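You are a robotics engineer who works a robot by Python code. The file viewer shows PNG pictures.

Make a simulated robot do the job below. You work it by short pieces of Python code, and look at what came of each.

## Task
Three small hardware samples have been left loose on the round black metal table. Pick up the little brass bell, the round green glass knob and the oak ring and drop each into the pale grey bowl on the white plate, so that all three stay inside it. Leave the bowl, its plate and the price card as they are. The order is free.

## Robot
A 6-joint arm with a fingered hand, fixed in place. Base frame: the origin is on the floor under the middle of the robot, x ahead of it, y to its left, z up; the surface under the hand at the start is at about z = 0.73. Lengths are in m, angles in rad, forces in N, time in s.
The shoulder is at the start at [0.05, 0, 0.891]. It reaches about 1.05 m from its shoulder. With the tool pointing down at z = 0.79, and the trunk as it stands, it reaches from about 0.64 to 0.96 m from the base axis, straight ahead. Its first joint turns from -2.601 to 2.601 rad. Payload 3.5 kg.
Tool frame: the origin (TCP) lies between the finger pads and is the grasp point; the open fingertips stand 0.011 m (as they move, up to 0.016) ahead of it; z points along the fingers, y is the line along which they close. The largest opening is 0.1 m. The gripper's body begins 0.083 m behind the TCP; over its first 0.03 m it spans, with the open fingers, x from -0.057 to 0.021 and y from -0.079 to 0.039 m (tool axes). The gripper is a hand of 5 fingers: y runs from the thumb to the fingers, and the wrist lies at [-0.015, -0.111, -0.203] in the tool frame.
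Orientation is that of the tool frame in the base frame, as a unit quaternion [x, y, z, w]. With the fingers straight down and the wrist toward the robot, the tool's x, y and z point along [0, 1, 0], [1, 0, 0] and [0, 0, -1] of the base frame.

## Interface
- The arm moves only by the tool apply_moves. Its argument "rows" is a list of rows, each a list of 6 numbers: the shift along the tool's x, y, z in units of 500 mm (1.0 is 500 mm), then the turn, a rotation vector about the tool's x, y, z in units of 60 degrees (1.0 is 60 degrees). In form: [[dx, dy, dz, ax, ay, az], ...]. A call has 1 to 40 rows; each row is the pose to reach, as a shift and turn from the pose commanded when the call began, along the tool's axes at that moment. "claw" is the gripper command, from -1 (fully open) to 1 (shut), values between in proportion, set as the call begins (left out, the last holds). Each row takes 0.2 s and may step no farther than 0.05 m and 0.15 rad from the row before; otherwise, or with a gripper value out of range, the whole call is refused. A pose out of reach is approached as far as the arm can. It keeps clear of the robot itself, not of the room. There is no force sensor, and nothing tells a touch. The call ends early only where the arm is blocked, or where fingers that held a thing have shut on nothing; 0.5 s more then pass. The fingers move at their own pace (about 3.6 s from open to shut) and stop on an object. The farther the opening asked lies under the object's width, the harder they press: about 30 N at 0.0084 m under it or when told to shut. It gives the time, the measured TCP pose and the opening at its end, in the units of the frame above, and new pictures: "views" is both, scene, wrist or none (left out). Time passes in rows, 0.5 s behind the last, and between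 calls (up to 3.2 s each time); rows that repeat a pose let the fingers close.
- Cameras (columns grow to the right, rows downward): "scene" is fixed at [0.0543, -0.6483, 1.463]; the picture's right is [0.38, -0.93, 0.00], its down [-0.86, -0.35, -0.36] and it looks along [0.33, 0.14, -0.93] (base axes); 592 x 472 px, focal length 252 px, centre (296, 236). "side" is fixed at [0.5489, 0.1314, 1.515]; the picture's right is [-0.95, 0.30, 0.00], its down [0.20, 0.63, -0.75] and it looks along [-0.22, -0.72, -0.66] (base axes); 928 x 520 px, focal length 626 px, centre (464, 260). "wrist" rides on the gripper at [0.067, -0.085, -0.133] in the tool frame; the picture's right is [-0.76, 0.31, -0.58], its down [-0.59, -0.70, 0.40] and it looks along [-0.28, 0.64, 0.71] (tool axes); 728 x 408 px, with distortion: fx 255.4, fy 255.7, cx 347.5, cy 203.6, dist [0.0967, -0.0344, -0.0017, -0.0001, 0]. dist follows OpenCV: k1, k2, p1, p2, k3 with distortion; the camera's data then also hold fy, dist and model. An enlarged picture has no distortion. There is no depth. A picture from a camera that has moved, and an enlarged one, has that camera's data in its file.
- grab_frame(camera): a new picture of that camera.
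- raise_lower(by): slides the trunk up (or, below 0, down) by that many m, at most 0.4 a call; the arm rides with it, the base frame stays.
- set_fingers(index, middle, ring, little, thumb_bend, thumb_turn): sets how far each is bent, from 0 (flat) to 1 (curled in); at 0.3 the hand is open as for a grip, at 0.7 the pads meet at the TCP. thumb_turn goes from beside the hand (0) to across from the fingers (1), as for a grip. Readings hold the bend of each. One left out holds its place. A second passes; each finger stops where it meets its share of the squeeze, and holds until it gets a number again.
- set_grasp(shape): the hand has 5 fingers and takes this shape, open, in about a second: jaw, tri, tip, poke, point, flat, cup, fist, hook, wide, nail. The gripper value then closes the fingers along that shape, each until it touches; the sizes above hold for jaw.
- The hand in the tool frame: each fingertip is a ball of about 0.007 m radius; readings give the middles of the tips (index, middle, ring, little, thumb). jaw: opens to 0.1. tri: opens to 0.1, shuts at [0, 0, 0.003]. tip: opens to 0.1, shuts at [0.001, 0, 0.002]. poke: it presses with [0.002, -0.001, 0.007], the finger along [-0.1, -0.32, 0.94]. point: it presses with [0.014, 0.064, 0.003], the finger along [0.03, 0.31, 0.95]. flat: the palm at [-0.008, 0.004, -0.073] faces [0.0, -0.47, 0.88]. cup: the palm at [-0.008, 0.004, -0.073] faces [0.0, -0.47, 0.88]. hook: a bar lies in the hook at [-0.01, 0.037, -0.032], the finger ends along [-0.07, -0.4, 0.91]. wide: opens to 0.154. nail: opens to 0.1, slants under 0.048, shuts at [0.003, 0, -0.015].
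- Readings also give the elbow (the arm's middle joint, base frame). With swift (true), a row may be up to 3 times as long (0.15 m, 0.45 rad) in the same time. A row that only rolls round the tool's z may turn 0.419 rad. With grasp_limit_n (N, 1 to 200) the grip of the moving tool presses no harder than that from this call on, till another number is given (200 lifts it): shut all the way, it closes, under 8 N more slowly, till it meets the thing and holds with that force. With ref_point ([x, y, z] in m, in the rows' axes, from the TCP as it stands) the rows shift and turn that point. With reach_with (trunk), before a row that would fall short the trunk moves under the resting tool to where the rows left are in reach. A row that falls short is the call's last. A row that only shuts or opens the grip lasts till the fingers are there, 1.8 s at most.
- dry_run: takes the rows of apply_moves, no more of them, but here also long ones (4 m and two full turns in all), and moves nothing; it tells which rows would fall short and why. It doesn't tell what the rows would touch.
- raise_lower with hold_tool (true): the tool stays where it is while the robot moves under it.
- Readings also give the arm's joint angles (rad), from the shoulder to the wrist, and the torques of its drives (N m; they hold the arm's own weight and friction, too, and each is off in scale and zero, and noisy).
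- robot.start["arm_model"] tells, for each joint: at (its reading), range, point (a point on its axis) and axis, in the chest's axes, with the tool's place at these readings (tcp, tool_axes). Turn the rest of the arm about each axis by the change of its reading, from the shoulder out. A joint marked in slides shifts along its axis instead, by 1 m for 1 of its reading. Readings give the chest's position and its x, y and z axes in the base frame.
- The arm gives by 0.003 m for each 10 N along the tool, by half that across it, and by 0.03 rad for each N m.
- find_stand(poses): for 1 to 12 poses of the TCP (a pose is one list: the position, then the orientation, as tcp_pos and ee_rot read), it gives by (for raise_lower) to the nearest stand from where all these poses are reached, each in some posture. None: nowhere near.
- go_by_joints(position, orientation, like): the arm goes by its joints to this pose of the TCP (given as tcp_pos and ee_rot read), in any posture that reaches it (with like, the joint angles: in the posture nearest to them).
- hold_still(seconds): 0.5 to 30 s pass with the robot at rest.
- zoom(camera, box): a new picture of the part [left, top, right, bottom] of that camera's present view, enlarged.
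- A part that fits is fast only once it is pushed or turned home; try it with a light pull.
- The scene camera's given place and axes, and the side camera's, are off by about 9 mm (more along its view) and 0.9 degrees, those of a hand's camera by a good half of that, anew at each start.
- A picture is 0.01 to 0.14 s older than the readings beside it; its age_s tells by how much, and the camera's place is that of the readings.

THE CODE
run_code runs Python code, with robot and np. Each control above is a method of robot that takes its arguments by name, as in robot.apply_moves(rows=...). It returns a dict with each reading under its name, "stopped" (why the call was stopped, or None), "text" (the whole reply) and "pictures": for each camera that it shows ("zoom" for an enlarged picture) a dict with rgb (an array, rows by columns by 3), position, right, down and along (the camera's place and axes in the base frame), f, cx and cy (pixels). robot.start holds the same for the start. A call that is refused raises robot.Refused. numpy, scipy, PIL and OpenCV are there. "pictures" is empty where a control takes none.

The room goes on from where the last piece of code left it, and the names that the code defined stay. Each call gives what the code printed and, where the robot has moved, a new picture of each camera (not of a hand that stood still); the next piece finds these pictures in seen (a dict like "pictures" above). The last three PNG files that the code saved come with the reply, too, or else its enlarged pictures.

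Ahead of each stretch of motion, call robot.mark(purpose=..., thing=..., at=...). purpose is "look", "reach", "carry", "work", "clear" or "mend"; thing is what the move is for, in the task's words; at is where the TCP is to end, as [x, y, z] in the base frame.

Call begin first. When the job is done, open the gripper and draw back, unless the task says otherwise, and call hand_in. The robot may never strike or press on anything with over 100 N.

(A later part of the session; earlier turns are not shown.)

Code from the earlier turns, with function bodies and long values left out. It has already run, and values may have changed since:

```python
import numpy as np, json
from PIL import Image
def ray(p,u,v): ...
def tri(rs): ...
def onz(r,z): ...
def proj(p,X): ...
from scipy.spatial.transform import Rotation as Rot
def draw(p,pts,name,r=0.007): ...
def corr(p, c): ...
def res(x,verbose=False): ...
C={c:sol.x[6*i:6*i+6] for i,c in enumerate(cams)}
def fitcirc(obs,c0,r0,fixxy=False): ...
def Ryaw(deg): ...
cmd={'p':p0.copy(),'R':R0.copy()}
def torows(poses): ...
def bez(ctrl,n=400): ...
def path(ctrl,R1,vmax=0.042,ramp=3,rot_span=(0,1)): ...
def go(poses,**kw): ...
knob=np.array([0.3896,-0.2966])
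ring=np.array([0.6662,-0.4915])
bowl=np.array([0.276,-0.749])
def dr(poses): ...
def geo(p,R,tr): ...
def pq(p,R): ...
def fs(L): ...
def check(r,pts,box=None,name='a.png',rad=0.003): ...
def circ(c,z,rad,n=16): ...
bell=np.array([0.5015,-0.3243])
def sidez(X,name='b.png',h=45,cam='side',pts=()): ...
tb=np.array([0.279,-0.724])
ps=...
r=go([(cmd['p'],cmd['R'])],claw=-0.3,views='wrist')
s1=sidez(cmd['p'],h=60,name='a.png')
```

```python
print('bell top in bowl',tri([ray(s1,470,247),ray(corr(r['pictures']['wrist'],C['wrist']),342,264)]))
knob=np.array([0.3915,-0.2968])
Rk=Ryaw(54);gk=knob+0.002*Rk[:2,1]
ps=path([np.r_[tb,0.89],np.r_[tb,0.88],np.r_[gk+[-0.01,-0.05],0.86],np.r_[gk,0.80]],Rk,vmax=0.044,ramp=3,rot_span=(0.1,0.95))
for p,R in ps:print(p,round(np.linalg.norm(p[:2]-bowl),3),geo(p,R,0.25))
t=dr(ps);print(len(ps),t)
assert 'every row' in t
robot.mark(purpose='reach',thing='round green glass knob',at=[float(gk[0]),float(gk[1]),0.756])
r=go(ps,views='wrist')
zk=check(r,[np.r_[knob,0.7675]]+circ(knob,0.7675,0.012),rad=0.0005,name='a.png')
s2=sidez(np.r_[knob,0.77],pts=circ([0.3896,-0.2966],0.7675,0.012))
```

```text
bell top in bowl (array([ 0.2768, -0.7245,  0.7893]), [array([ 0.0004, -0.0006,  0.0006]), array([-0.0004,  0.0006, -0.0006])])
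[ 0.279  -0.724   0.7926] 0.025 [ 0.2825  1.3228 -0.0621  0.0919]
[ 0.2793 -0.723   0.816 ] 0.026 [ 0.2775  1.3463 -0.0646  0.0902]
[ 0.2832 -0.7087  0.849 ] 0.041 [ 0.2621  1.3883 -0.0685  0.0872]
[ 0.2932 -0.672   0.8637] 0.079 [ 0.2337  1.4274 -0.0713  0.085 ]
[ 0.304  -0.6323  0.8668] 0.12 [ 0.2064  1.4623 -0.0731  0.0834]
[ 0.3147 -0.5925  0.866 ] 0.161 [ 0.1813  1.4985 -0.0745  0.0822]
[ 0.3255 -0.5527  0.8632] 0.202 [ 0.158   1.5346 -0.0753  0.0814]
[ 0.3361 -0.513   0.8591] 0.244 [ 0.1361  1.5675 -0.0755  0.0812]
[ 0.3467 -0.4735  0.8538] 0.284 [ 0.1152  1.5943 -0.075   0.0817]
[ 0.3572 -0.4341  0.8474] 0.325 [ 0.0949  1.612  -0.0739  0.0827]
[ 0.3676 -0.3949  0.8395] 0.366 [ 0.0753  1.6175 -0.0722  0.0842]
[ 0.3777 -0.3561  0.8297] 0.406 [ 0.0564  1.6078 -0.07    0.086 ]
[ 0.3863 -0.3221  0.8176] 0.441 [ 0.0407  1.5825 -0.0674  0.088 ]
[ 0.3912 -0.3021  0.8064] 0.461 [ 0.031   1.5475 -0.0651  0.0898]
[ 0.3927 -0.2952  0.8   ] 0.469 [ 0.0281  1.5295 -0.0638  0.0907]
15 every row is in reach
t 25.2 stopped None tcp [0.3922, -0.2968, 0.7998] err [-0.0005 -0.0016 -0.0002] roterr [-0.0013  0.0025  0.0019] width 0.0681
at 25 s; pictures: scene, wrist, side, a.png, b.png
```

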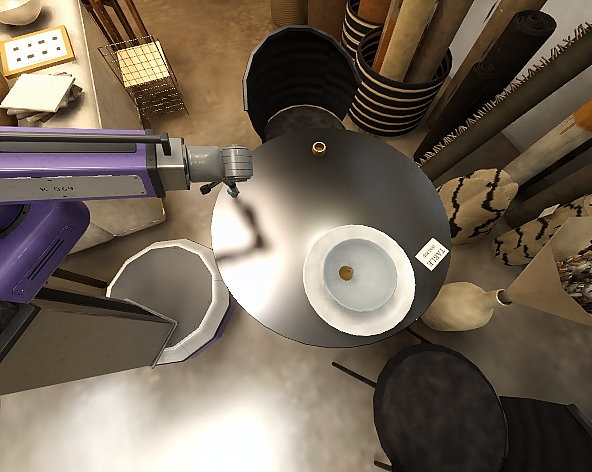

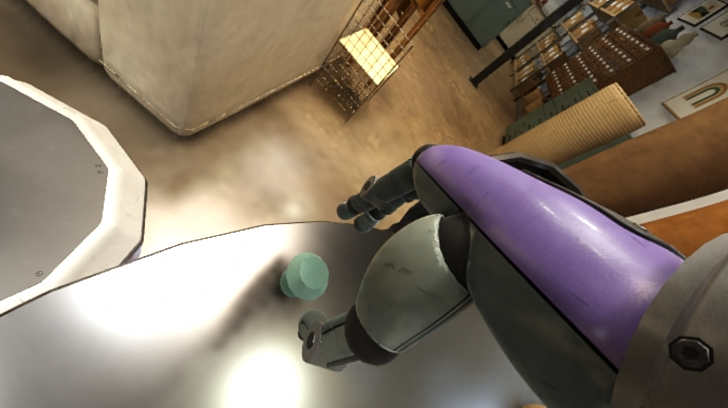

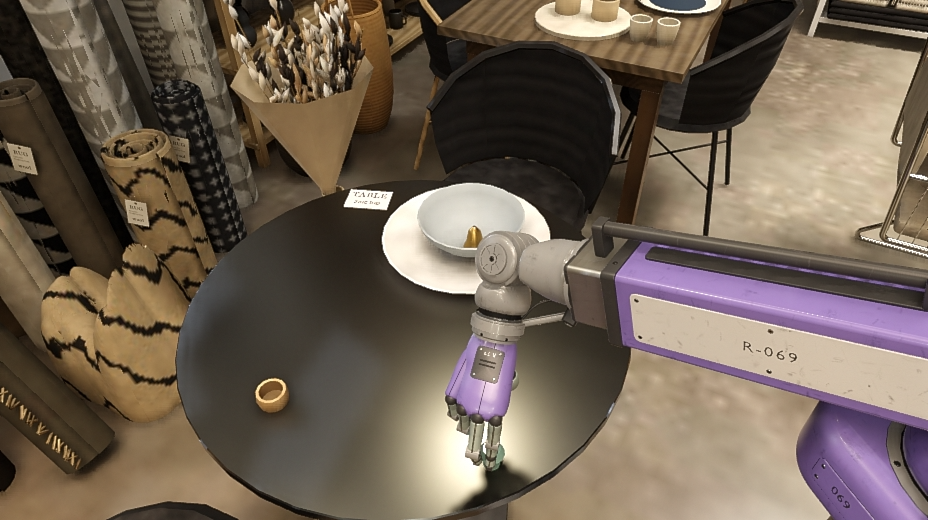

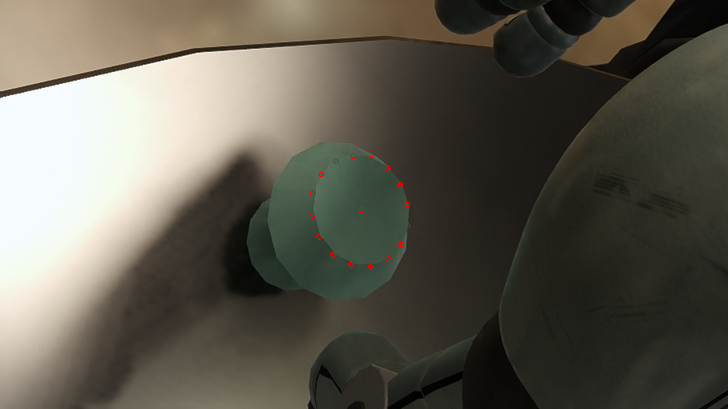

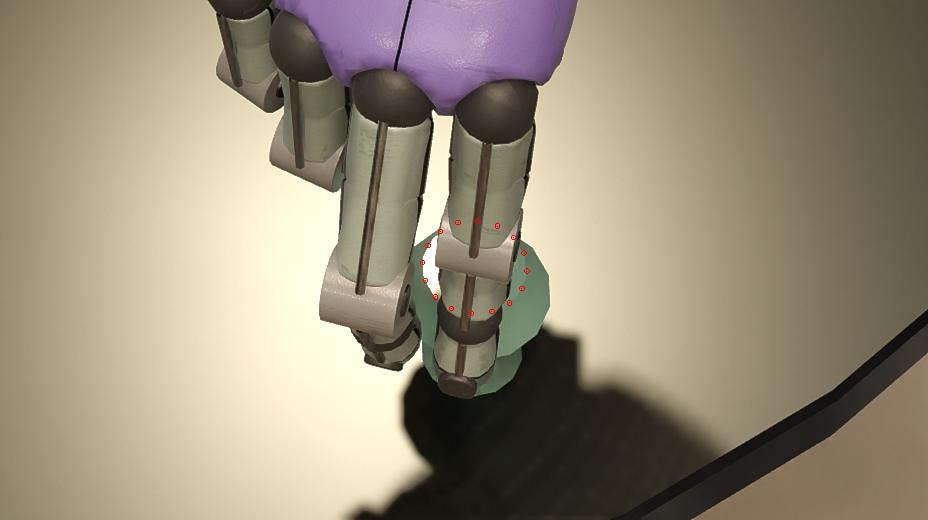

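```python
r=go(path([np.r_[gk,0.757]],Rk,vmax=0.018,ramp=2),views='wrist')
w=r['pictures']['wrist'];im=w['rgb'].astype(int)
m=(im[...,1]-im[...,0]>12)&(im[...,1]>60);m[:235]=0;m[312:]=0;m[:,:270]=0;m[:,360:]=0
vv,uu=np.nonzero(m);print(len(uu),uu.mean(),vv.mean(),proj(corr(w,C['wrist']),np.r_[knob,0.754]))
if np.linalg.norm(np.array([uu.mean(),vv.mean()])-proj(corr(w,C['wrist']),np.r_[knob,0.754]))<8:
    r=go([(cmd['p'],cmd['R'])],claw=1,grasp_limit_n=10,views='wrist');print(r['fingertips'])
zk=check(r,[np.r_[knob,0.7675]]+circ(knob,0.7675,0.012),rad=0.0005,name='a.png')
s2=sidez(np.r_[knob,0.77])
```

```text
t 26.3 stopped None tcp [0.3921, -0.2958, 0.7565] err [-0.0006 -0.0006 -0.0005] roterr [-0.0013  0.0025  0.0019] width 0.0681
2051 336.2008776206728 261.9522184300341 [335.9177 262.1252]
t 29.2 stopped None tcp [0.392, -0.2957, 0.7569] err [-0.0007 -0.0005 -0.0001] roterr [-0.0013  0.0025  0.0019] width 0.0241
[[0.0096, 0.0155, 0.004], [-0.0093, 0.0157, 0.0037], [-0.0233, -0.0183, -0.0476], [-0.0322, -0.0175, -0.0568], [0.0002, -0.0263, 0.0024]]
at 29 s; pictures: scene, wrist, side, a.png, b.png
```

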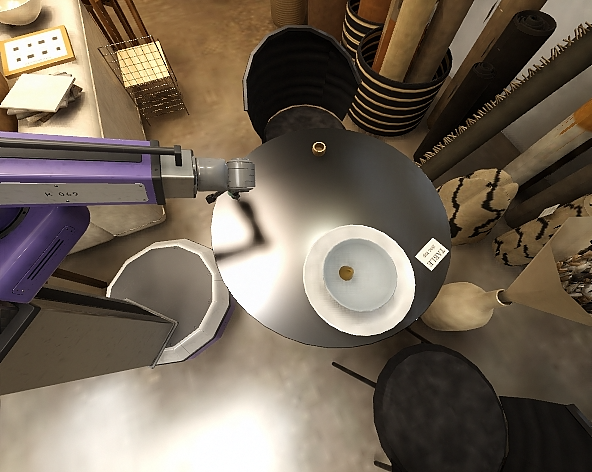

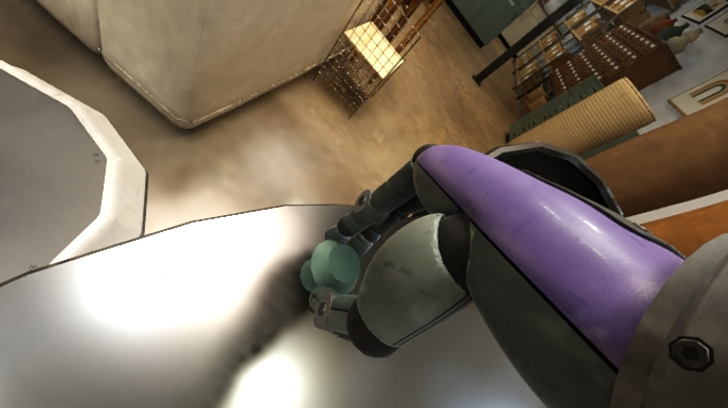

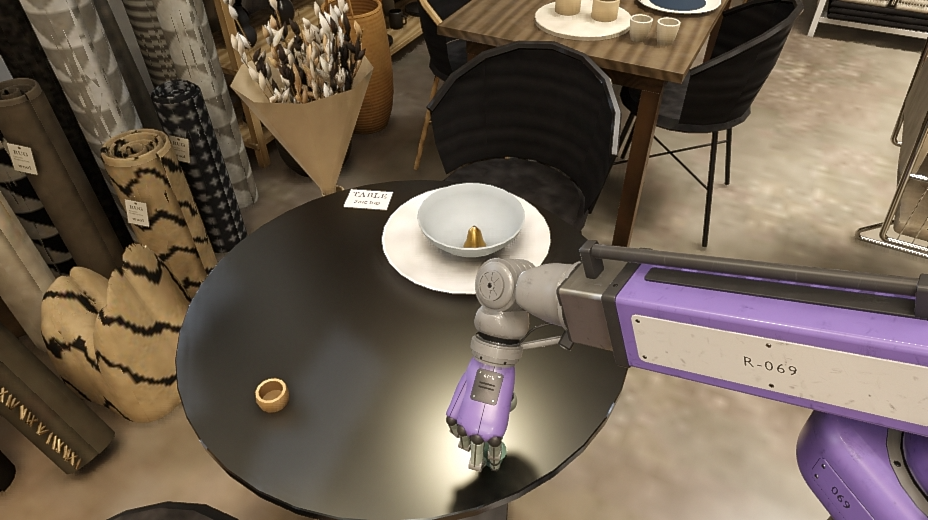

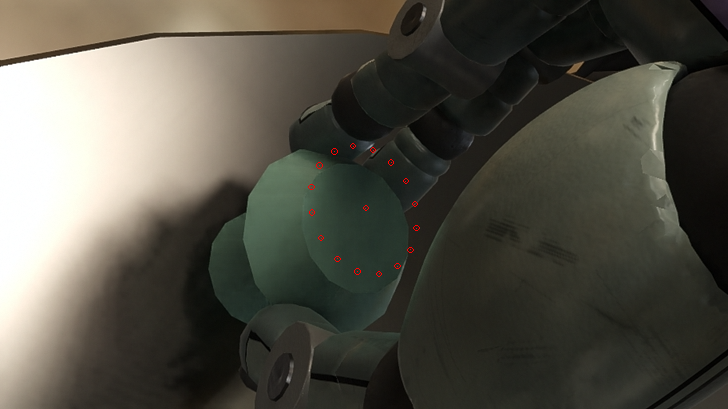

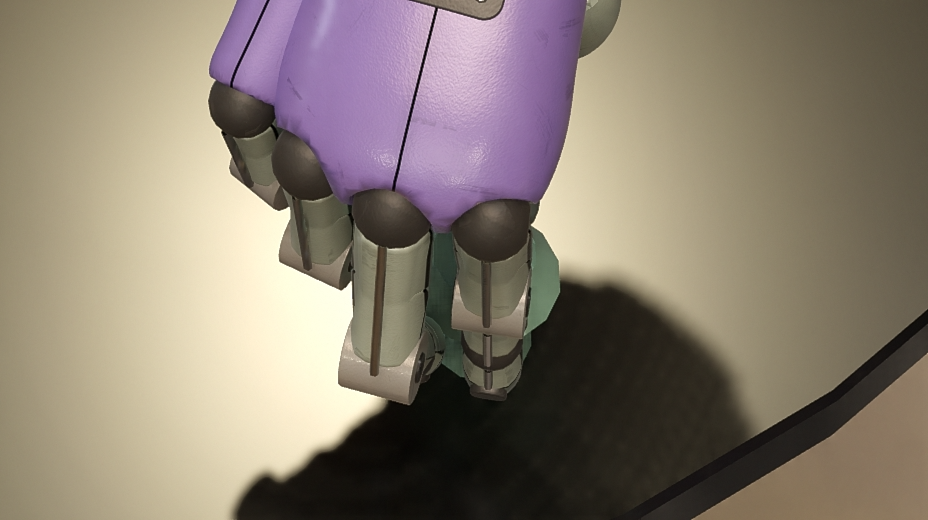

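```python
tk=np.array([0.299,-0.770])
ps=path([np.r_[gk,0.86],np.r_[gk+[-0.01,-0.05],0.84],np.r_[tk,0.89],np.r_[tk,0.90],np.r_[tk,0.781]],Ryaw(-3),vmax=0.04,ramp=5,rot_span=(0.15,0.88))
for p,R in ps:print(p,round(np.linalg.norm(p[:2]-bowl),3),geo(p,R,0.25))
t=dr(ps);print(len(ps),t)
assert 'every row' in t
assert all(p[2]>0.845 for p,R in ps if 0.06<np.linalg.norm(p[:2]-bowl)<0.15)
robot.mark(purpose='carry',thing='round green glass knob',at=[0.299,-0.770,0.781])
r=go(ps,views='wrist');print(r['fingertips'])
s1=sidez(cmd['p'],h=60,name='a.png')
```

```text
[ 0.3927 -0.2952  0.7624] 0.469 [ 0.0396  1.4725 -0.0573  0.095 ]
[ 0.3925 -0.2961  0.7754] 0.468 [ 0.0359  1.4931 -0.0596  0.0935]
[ 0.3914 -0.3016  0.7954] 0.462 [ 0.0336  1.5297 -0.0632  0.0911]
[ 0.3878 -0.32    0.8164] 0.443 [ 0.0408  1.5822 -0.0672  0.0882]
[ 0.3814 -0.352   0.8316] 0.411 [ 0.0586  1.6275 -0.0703  0.0858]
[ 0.3742 -0.3885  0.8415] 0.374 [ 0.0782  1.6419 -0.0725  0.0839]
[ 0.3669 -0.4257  0.8486] 0.336 [ 0.0983  1.6393 -0.0741  0.0825]
[ 0.3595 -0.463   0.8542] 0.298 [ 0.1186  1.6236 -0.0753  0.0814]
[ 0.3521 -0.5005  0.8589] 0.26 [ 0.139   1.5975 -0.076   0.0807]
[ 0.3447 -0.5381  0.8628] 0.222 [ 0.1596  1.5637 -0.0761  0.0807]
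[ 0.3373 -0.5758  0.8659] 0.184 [ 0.1808  1.5248 -0.0755  0.0813]
[ 0.3298 -0.6135  0.8682] 0.146 [ 0.2028  1.4836 -0.0742  0.0824]
[ 0.3224 -0.6512  0.8693] 0.108 [ 0.2262  1.4429 -0.0724  0.084 ]
[ 0.315  -0.689   0.8684] 0.072 [ 0.2515  1.405  -0.0702  0.0859]
[ 0.3076 -0.7263  0.8628] 0.039 [ 0.2789  1.3703 -0.0678  0.0878]
[ 0.3015 -0.7572  0.846 ] 0.027 [ 0.3046  1.337  -0.0651  0.0898]
[ 0.2994 -0.7682  0.8202] 0.03 [ 0.3184  1.3158 -0.0629  0.0914]
[ 0.299  -0.7698  0.7995] 0.031 [ 0.3233  1.2963 -0.0609  0.0927]
[ 0.299  -0.77    0.7864] 0.031 [ 0.3258  1.2836 -0.0596  0.0936]
[ 0.299 -0.77   0.781] 0.031 [ 0.3268  1.2784 -0.059   0.0939]
20 every row is in reach
t 34.3 stopped None tcp [0.2986, -0.7689, 0.7827] err [-0.0004  0.0011  0.0017] roterr [0.0015 0.0014 0.0014] width 0.0268
[[0.0089, 0.0154, 0.0038], [-0.0094, 0.0156, 0.0024], [-0.0228, -0.0199, -0.0552], [-0.0322, -0.0166, -0.0627], [0.0008, -0.0258, 0.0025]]
at 34 s; pictures: scene, wrist, side, a.png
```

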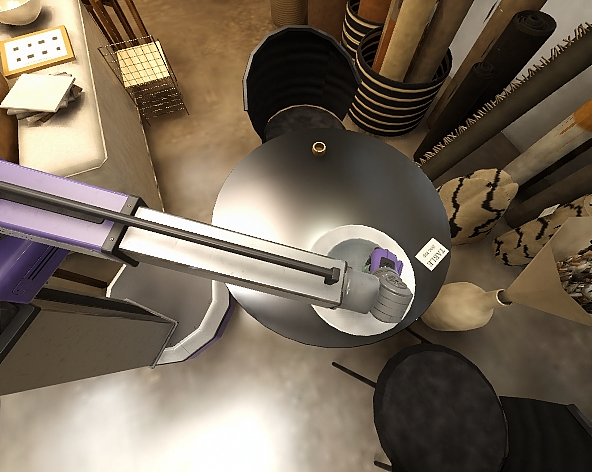

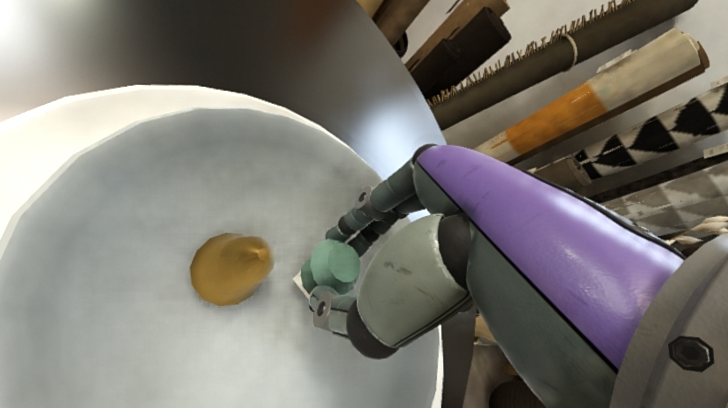

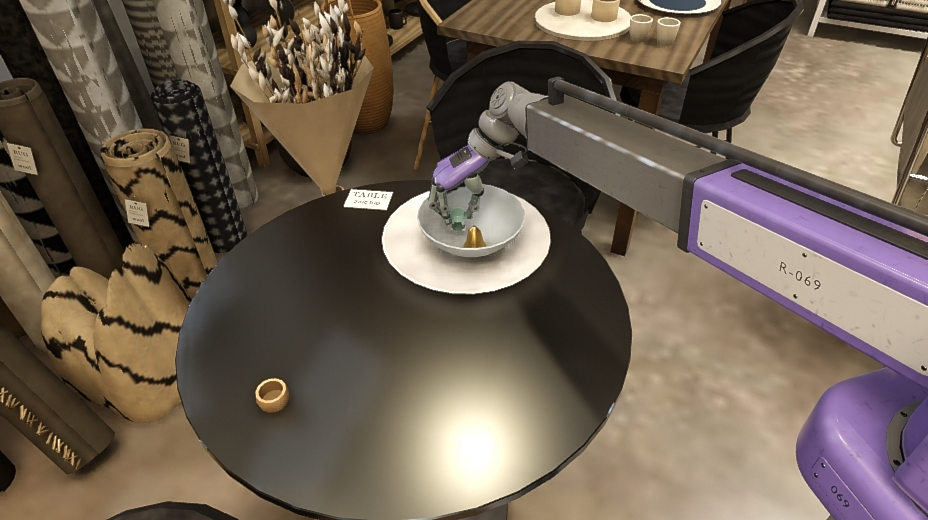

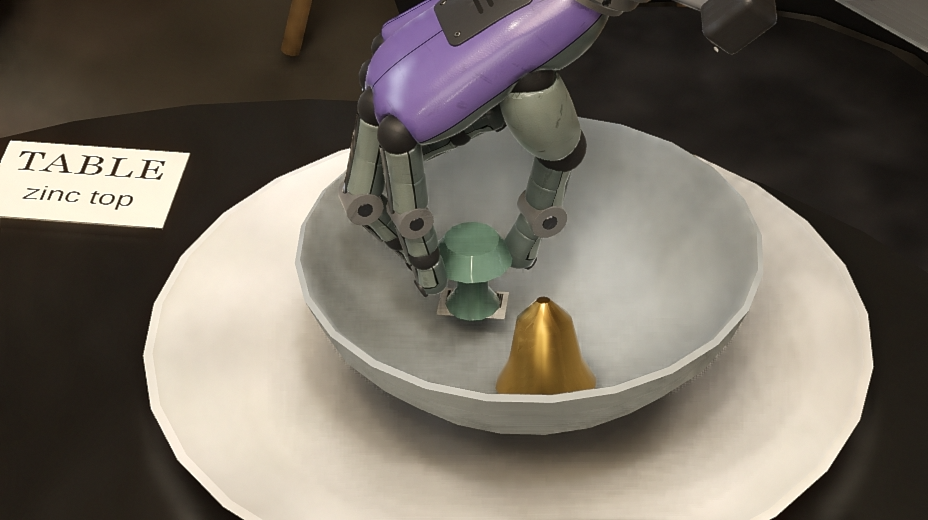

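```python
a=robot.zoom(camera='wrist',box=[265,235,375,315])['pictures']['zoom'];Image.fromarray(a['rgb']).save('a.png')
s1=sidez(np.r_[tk,0.76],h=22,name='b.png')
```

```text
at 34 s; pictures: a.png, b.png
```

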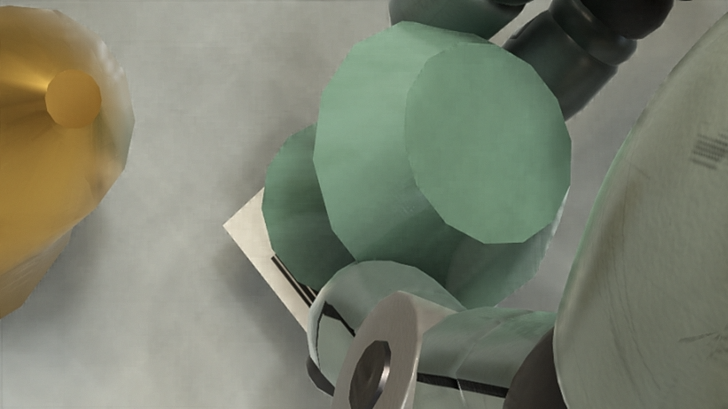

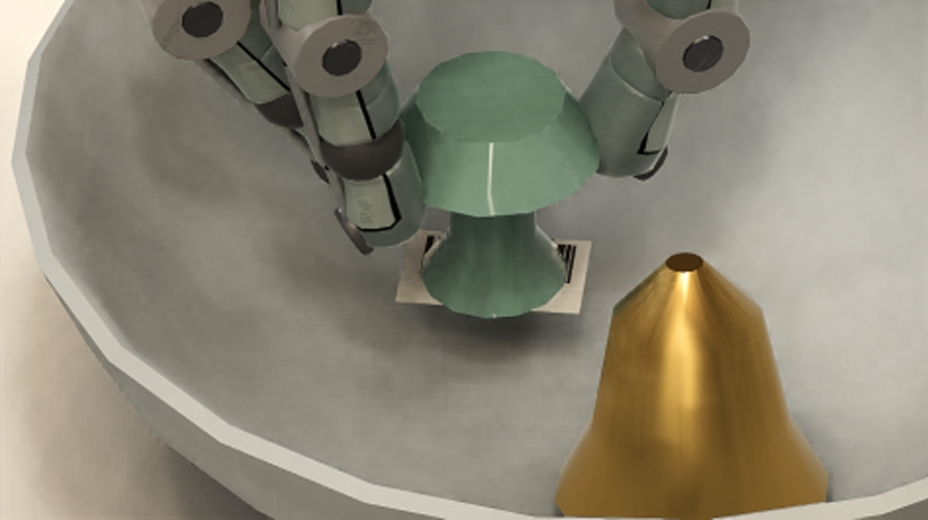

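```python
robot.mark(purpose='clear',thing='round green glass knob',at=[0.299,-0.770,0.781])
r=go([(cmd['p'],cmd['R'])],claw=-0.2,views='wrist');print(r['fingertips'])
s1=sidez(cmd['p'],h=60,name='a.png')
s2=sidez(np.r_[ring,0.75],pts=circ(ring,0.7525,0.022))
```

```text
t 36.0 stopped None tcp [0.2986, -0.7691, 0.7826] err [-0.0004  0.0009  0.0016] roterr [0.0015 0.0014 0.0014] width 0.062
[[0.0097, 0.0374, 0.0043], [-0.0096, 0.037, 0.004], [-0.0243, -0.0163, -0.0418], [-0.0333, -0.016, -0.0517], [-0.0001, -0.0375, 0.0032]]
at 36 s; pictures: scene, wrist, side, a.png, b.png
```

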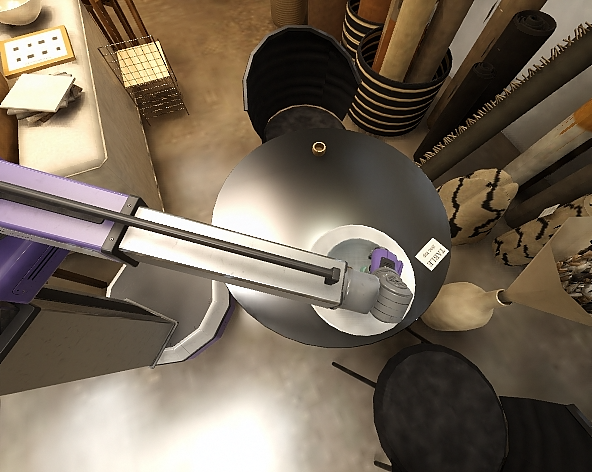

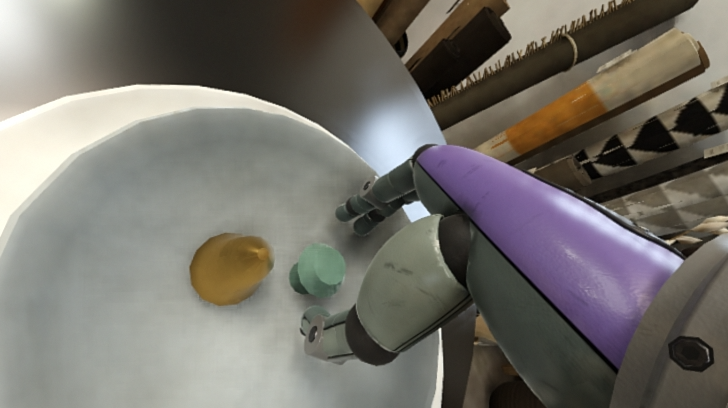

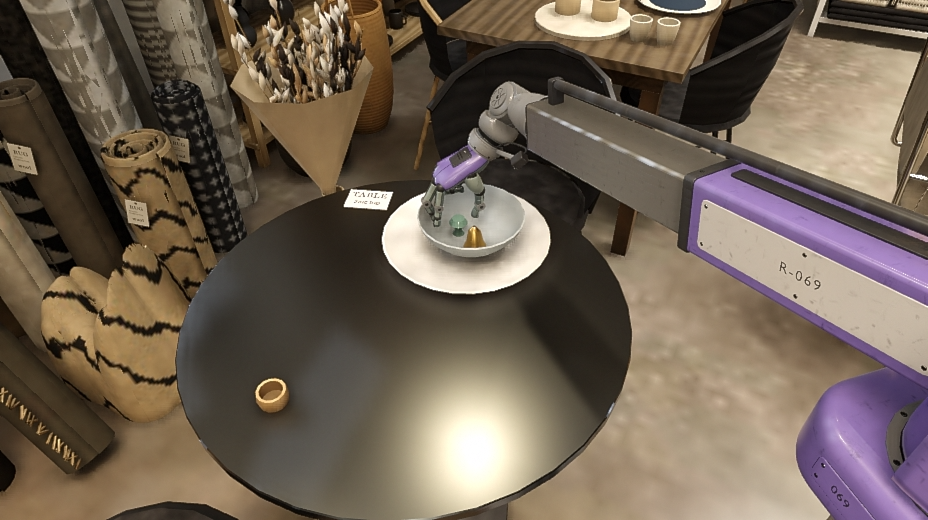

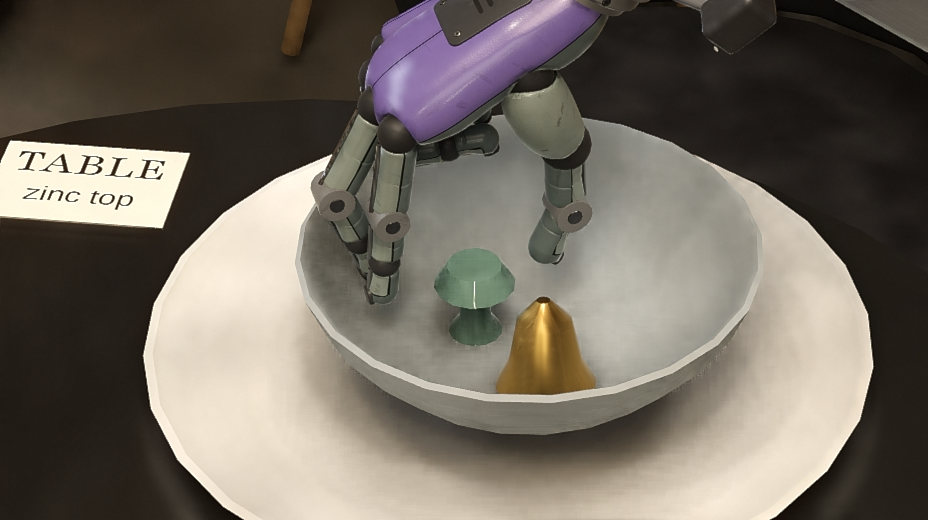

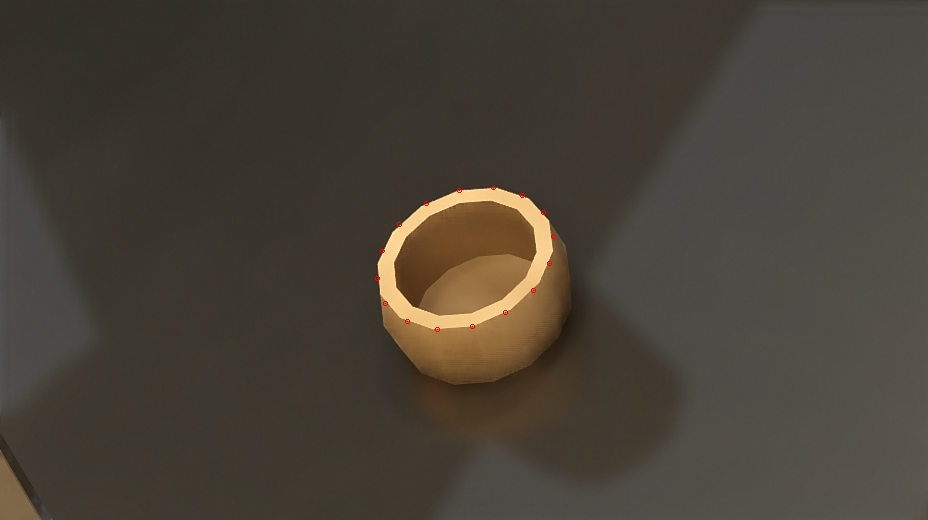

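```python
print('knob top in bowl',tri([ray(s1,474,263),ray(corr(r['pictures']['wrist'],C['wrist']),331,267)]))
ring=np.array([0.668,-0.4915])
Rr=Ryaw(-38);gr=ring+0.002*Rr[:2,1]
ps=path([np.r_[tk+[-0.004,0],0.89],np.r_[tk,0.88],np.r_[gr+[-0.04,-0.03],0.86],np.r_[gr,0.79]],Rr,vmax=0.044,ramp=3,rot_span=(0.12,0.95))
for p,R in ps:print(p,round(np.linalg.norm(p[:2]-bowl),3),geo(p,R,0.25))
t=dr(ps);print(len(ps),t)
assert 'every row' in t
assert all(p[2]>0.845 for p,R in ps if 0.05<np.linalg.norm(p[:2]-bowl)<0.16)
robot.mark(purpose='reach',thing='oak ring',at=[float(gr[0]),float(gr[1]),0.745])
r=go(ps,claw=-0.5,views='wrist');print(r['fingertips'])
zk=check(r,[np.r_[ring,0.7525]]+circ(ring,0.7525,0.022),rad=0.0005,name='a.png')
Rm=Rot.from_quat(r['ee_rot']).as_matrix()
tp=[np.array(r['tcp_pos'])+Rm@np.array(t) for t in r['fingertips']]
s2=sidez(np.r_[ring,0.77],pts=circ([0.6662,-0.4915],0.7525,0.022)+tp)
```

```text
knob top in bowl (array([ 0.295 , -0.7676,  0.7811]), [array([ 0.0003, -0.0004,  0.0003]), array([-0.0003,  0.0004, -0.0003])])
[ 0.2987 -0.77    0.7911] 0.031 [ 0.3248  1.2884 -0.06    0.0932]
[ 0.2989 -0.7693  0.8155] 0.031 [ 0.3201  1.3119 -0.0625  0.0916]
[ 0.3118 -0.7592  0.8495] 0.037 [ 0.3073  1.3295 -0.0646  0.0902]
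[ 0.3442 -0.735   0.8635] 0.07 [ 0.2849  1.2884 -0.0614  0.0924]
[ 0.3789 -0.7094  0.8662] 0.11 [ 0.2633  1.2254 -0.0554  0.0961]
[ 0.4135 -0.6836  0.8651] 0.152 [ 0.2436  1.1522 -0.0473  0.1003]
[ 0.4481 -0.6579  0.862 ] 0.195 [ 0.2265  1.0745 -0.0374  0.1044]
[ 0.4826 -0.6323  0.8573] 0.237 [ 0.2127  0.9969 -0.026   0.1078]
[ 0.5169 -0.6067  0.8514] 0.28 [ 0.2028  0.9243 -0.0136  0.1101]
[ 0.5511 -0.5813  0.8442] 0.322 [ 0.1973  0.8608 -0.0009  0.1109]
[ 0.585  -0.556   0.8354] 0.364 [0.1964 0.8093 0.0116 0.1103]
[ 0.6184 -0.531   0.8241] 0.406 [0.2002 0.7698 0.023  0.1085]
[ 0.6474 -0.5093  0.8102] 0.442 [0.2074 0.7409 0.0322 0.1061]
[ 0.6641 -0.4969  0.7973] 0.463 [0.214  0.7219 0.0363 0.1048]
[ 0.6696 -0.4927  0.79  ] 0.47 [0.217  0.7117 0.0377 0.1043]
15 every row is in reach
t 39.7 stopped None tcp [0.6705, -0.4921, 0.7918] err [0.0009 0.0006 0.0018] roterr [ 0.0054 -0.0018  0.0026] width 0.0753
[[0.0091, 0.0438, 0.0029], [-0.0087, 0.0443, 0.0044], [-0.0246, -0.017, -0.0408], [-0.0332, -0.0166, -0.0488], [-0.0002, -0.0463, 0.003]]
at 40 s; pictures: scene, wrist, side, a.png, b.png
```

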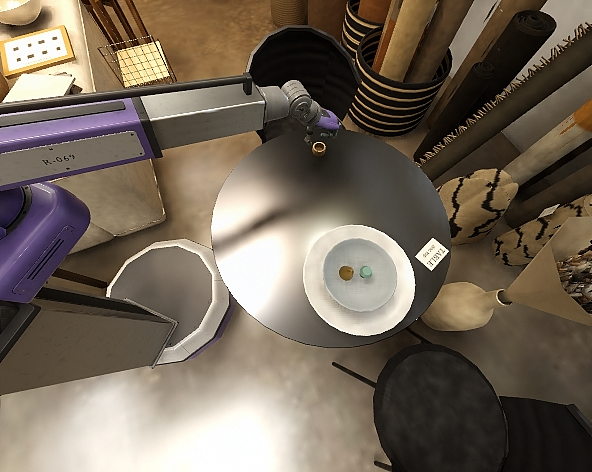

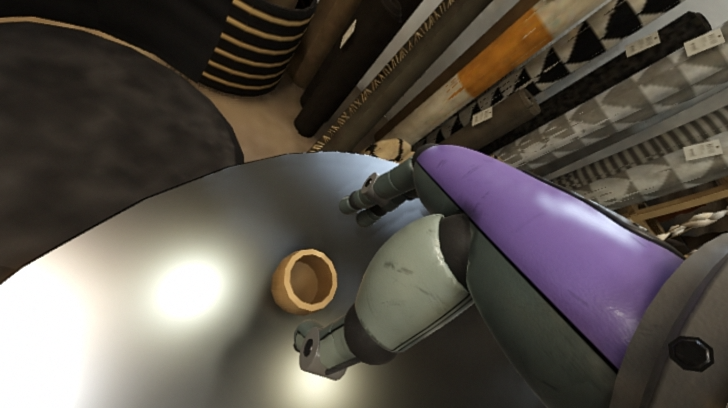

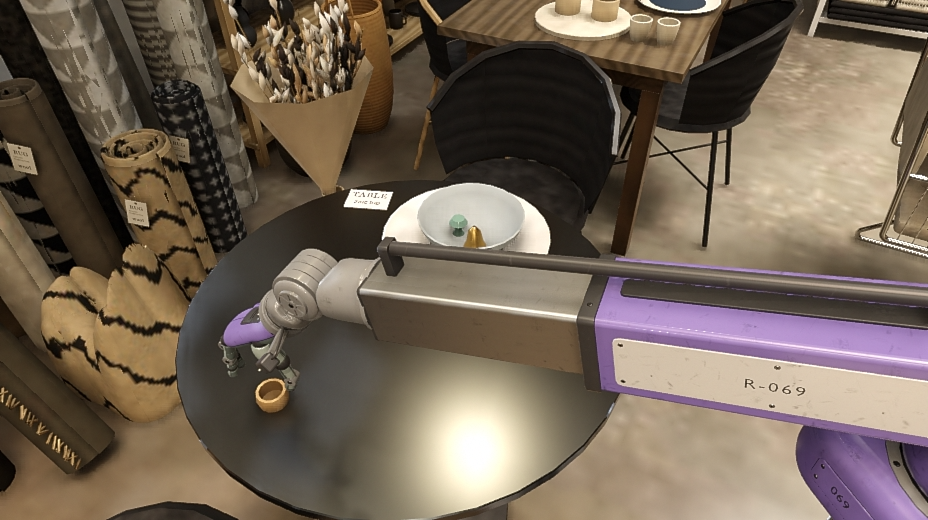

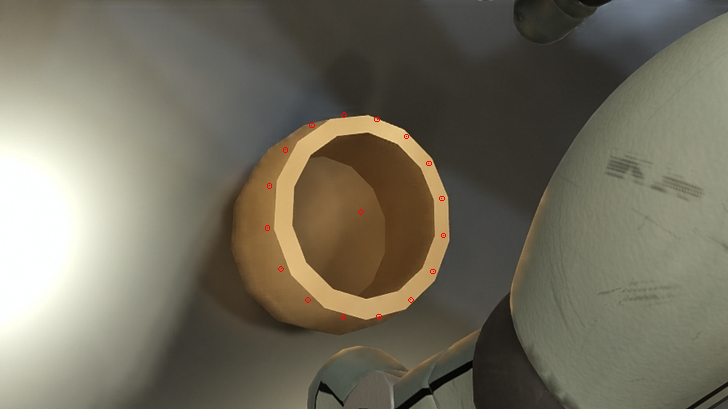

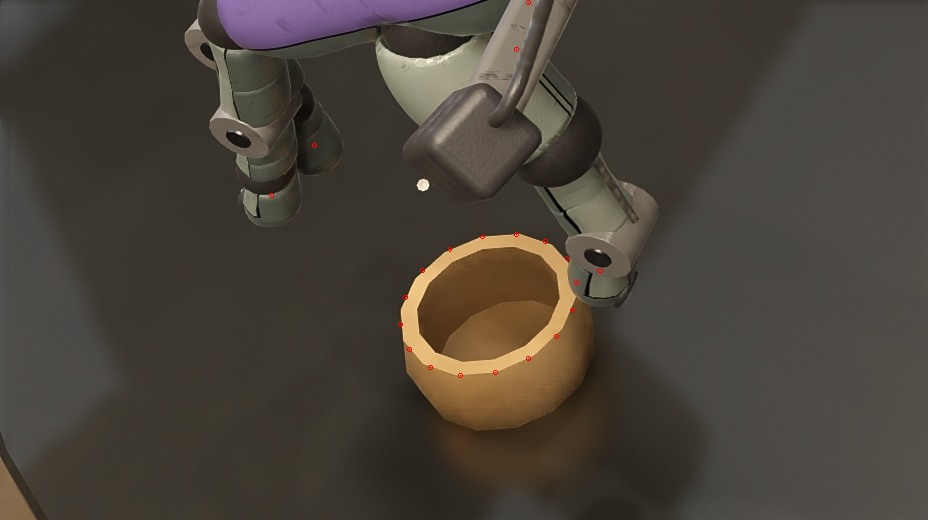

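```python
c,e=fitcirc([(zk,[(367,115),(403,130),(430,157),(447,198),(449,241),(435,280),(405,309),(366,320),(327,307),(294,275),(276,230),(275,184),(294,145),(327,120)])],np.r_[ring,0.7525],0.022);print(c,e)
pts=np.array([onz(ray(zk,u,v),0.7525) for u,v in [(367,115),(403,130),(430,157),(447,198),(449,241),(435,280),(405,309),(366,320),(327,307),(294,275),(276,230),(275,184),(294,145),(327,120)]]);print(pts.mean(0))
ring=0.5*(pts.mean(0)[:2]+np.array([0.6662,-0.4915]));gr=ring+0.002*Rr[:2,1]-[0.0005,0.0003]
robot.mark(purpose='reach',thing='oak ring',at=[float(gr[0]),float(gr[1]),0.745])
r=go(path([np.r_[gr,0.745]],Rr,vmax=0.018,ramp=2),views='wrist')
w=r['pictures']['wrist'];im=w['rgb'].astype(int)
m=(im[...,0]>1.6*im[...,2])&(im[...,0]>50);m[:215]=0;m[330:]=0;m[:,:260]=0;m[:,375:]=0
vv,uu=np.nonzero(m);e=proj(corr(w,C['wrist']),np.r_[ring,0.742]);print(len(uu),uu.mean(),vv.mean(),e)
if np.linalg.norm(np.array([uu.mean(),vv.mean()])-e)<8 and not r['stopped']:
    r=go([(cmd['p'],cmd['R'])],claw=1,grasp_limit_n=10,views='wrist');print(r['fingertips'])
zk=check(r,[np.r_[ring,0.7525]]+circ(ring,0.7525,0.022),rad=0.0005,name='a.png')
s2=sidez(np.r_[ring,0.75])
```

```text
[ 0.6499 -0.3932  0.9266  0.    ] 2.0806654172550932e-09
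[ 0.6677 -0.4929  0.7525]
t 40.8 stopped None tcp [0.6688, -0.494, 0.7461] err [ 0.0008 -0.0003  0.0011] roterr [ 0.0054 -0.0018  0.0026] width 0.0753
4068 333.93559488692233 265.04965585054083 [336.7531 265.0824]
t 43.3 stopped None tcp [0.6688, -0.494, 0.7466] err [ 0.0008 -0.0003  0.0016] roterr [ 0.0053 -0.0018  0.0035] width 0.0355
[[0.0081, 0.0233, 0.0044], [-0.009, 0.0223, 0.0039], [-0.0233, -0.0191, -0.0489], [-0.0302, -0.018, -0.0576], [-0.0009, -0.0288, 0.0032]]
at 43 s; pictures: scene, wrist, side, a.png, b.png
```

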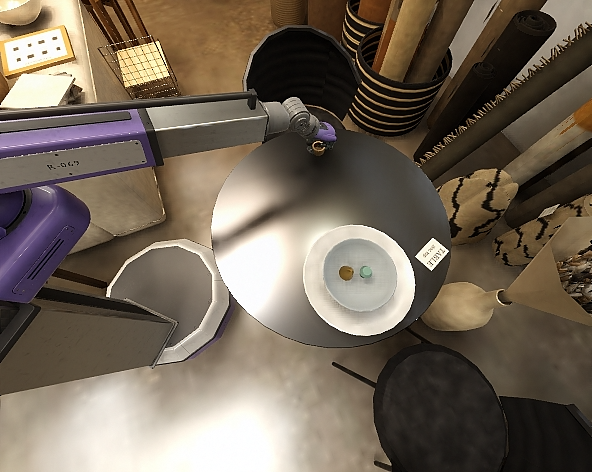

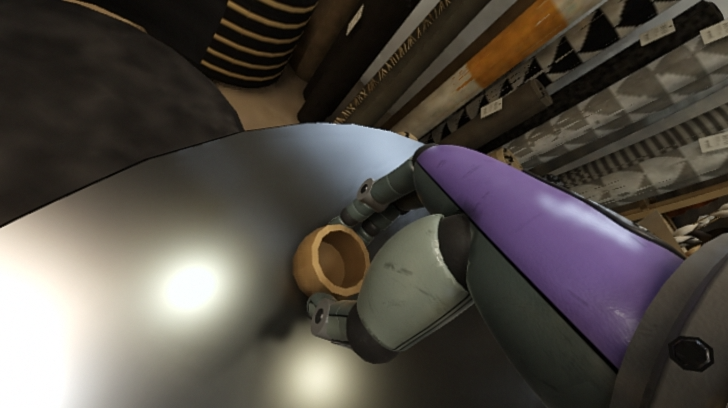

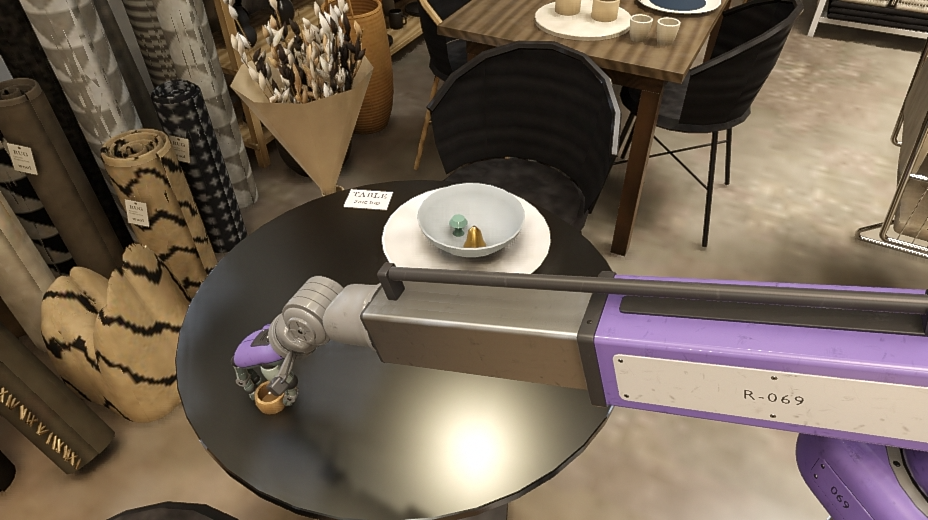

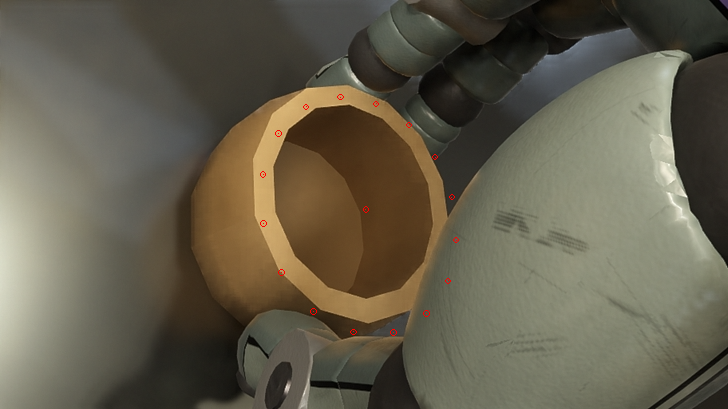

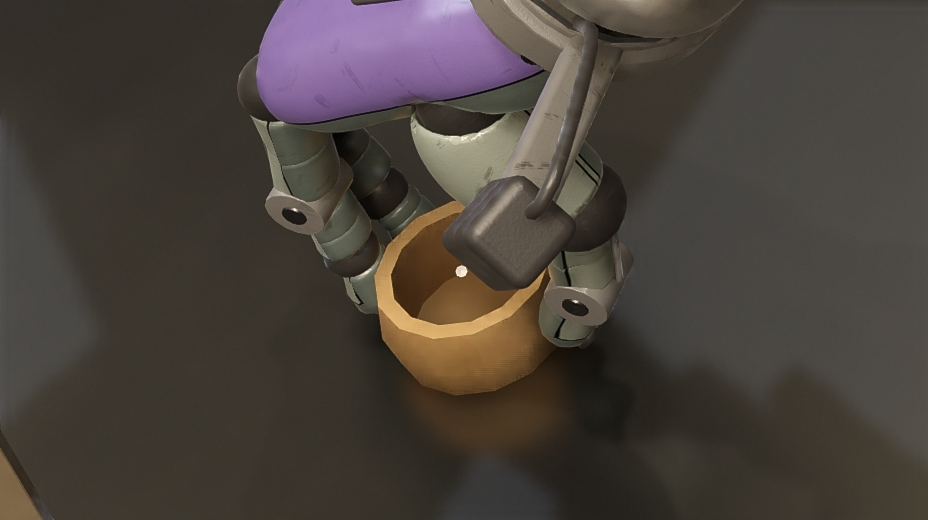

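```python
tr_=np.array([0.247,-0.766])
ps=path([np.r_[gr,0.85],np.r_[gr+[-0.04,-0.03],0.84],np.r_[tr_,0.89],np.r_[tr_,0.89],np.r_[tr_,0.777]],Ryaw(-60),vmax=0.04,ramp=5,rot_span=(0.15,0.85))
for p,R in ps:print(p,round(np.linalg.norm(p[:2]-bowl),3),geo(p,R,0.25))
t=dr(ps);print(len(ps),t)
assert 'every row' in t
assert all(p[2]>0.84 for p,R in ps if 0.05<np.linalg.norm(p[:2]-bowl)<0.15)
robot.mark(purpose='carry',thing='oak ring',at=[0.247,-0.766,0.777])
r=go(ps,views='wrist');print(r['fingertips'])
s1=sidez(cmd['p'],h=60,name='a.png')
```

```text
[ 0.668  -0.4938  0.7506] 0.468 [0.2259 0.657  0.0409 0.1031]
[ 0.6672 -0.4943  0.764 ] 0.467 [0.2222 0.6755 0.0397 0.1036]
[ 0.6627 -0.4974  0.7847] 0.461 [0.216  0.704  0.0372 0.1045]
[ 0.6472 -0.5078  0.8071] 0.443 [0.2067 0.7356 0.0331 0.1058]
[ 0.6196 -0.5261  0.8241] 0.41 [0.1961 0.7611 0.0284 0.1072]
[ 0.5877 -0.547   0.8353] 0.371 [0.1866 0.7785 0.0252 0.108 ]
[ 0.555  -0.5682  0.8434] 0.332 [0.1792 0.7915 0.0228 0.1085]
[ 0.5221 -0.5895  0.8497] 0.293 [0.1739 0.802  0.021  0.1089]
[ 0.4889 -0.6109  0.8548] 0.254 [0.1706 0.8108 0.0195 0.1092]
[ 0.4557 -0.6324  0.8589] 0.214 [0.1694 0.8185 0.0182 0.1094]
[ 0.4224 -0.6538  0.8622] 0.175 [0.1704 0.8252 0.017  0.1096]
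[ 0.389  -0.6752  0.8644] 0.135 [0.1737 0.8312 0.0158 0.1098]
[ 0.3555 -0.6967  0.8654] 0.095 [0.1792 0.8362 0.0143 0.11  ]
[ 0.322  -0.7181  0.8642] 0.055 [0.1872 0.8395 0.0127 0.1102]
[ 0.2889 -0.7393  0.8586] 0.016 [0.1978 0.8388 0.0108 0.1104]
[ 0.2607 -0.7573  0.8429] 0.017 [0.2104 0.8274 0.0091 0.1105]
[ 0.2491 -0.7647  0.8174] 0.031 [0.2192 0.7984 0.0099 0.1105]
[ 0.2472 -0.7659  0.7961] 0.033 [0.224  0.7707 0.0117 0.1103]
[ 0.247  -0.766   0.7826] 0.034 [0.227  0.7529 0.013  0.1101]
[ 0.247 -0.766  0.777] 0.034 [0.2282 0.7456 0.0135 0.1101]
20 every row is in reach
t 47.8 stopped None tcp [0.2458, -0.764, 0.778] err [-0.0012  0.002   0.001 ] roterr [-0.0019 -0.0005 -0.0022] width 0.0342
[[0.0076, 0.0226, 0.0026], [-0.0094, 0.021, 0.0041], [-0.023, -0.0202, -0.0556], [-0.032, -0.0169, -0.0626], [-0.0003, -0.0299, 0.0024]]
at 48 s; pictures: scene, wrist, side, a.png
```

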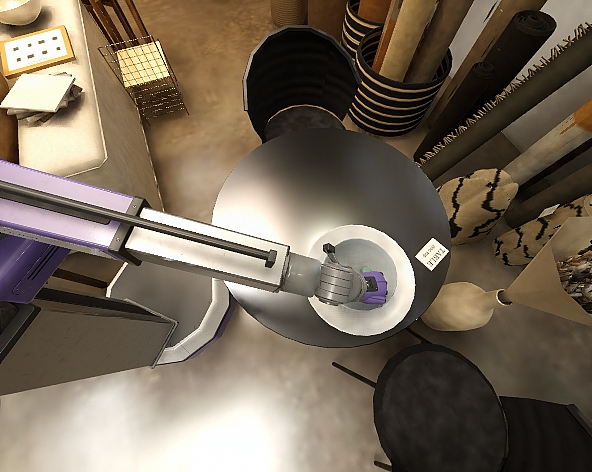

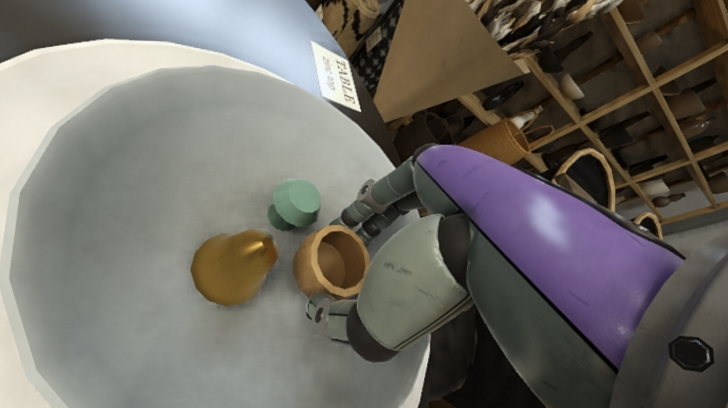

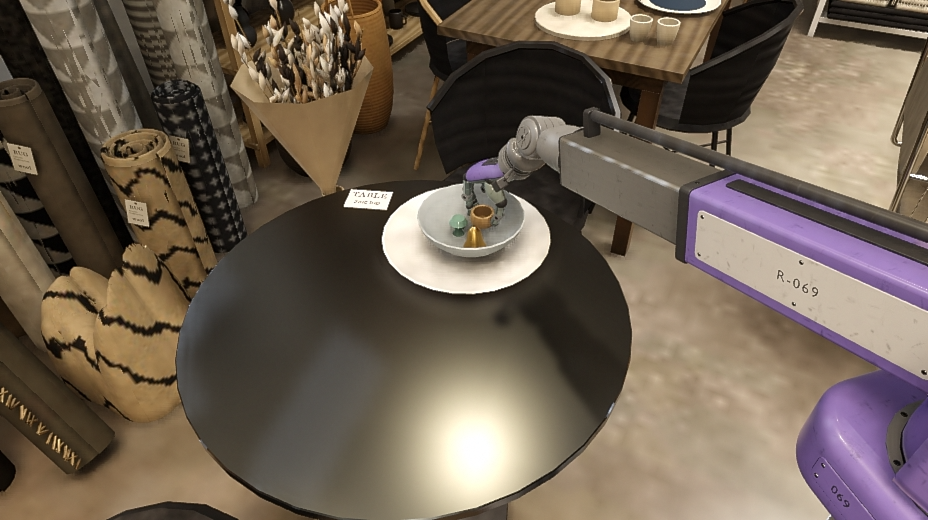

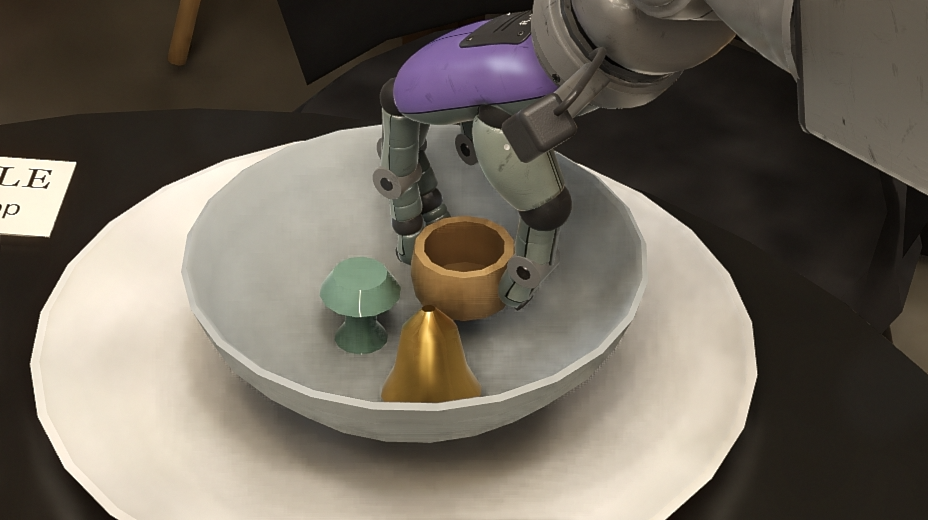

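```python
robot.mark(purpose='clear',thing='oak ring',at=[0.33,-0.64,0.96])
r=go([(cmd['p'],cmd['R'])],claw=-0.25)
ps=path([np.r_[tr_,0.92],np.array([0.33,-0.64,0.96])],Ryaw(-55),vmax=0.04,ramp=2.5,rot_span=(0.3,1))
t=dr(ps);print(len(ps),t)
assert 'every row' in t
r=go(ps,claw=-1)
s1=corr(robot.zoom(camera='side',box=[370,150,570,300])['pictures']['zoom'],C['side']);Image.fromarray(s1['rgb']).save('a.png')
s2=corr(robot.zoom(camera='scene',box=[290,215,460,345])['pictures']['zoom'],C['scene']);Image.fromarray(s2['rgb']).save('b.png')
```

```text
t 49.4 stopped None tcp [0.2459, -0.764, 0.7783] err [-0.0011  0.002   0.0013] roterr [-0.0019 -0.0005 -0.0022] width 0.0624
9 every row is in reach
t 51.7 stopped None tcp [0.3297, -0.6391, 0.9609] err [-0.0003  0.0009  0.0009] roterr [ 0.0025 -0.0013  0.0034] width 0.0999
at 52 s; pictures: scene, wrist, side, a.png, b.png
```

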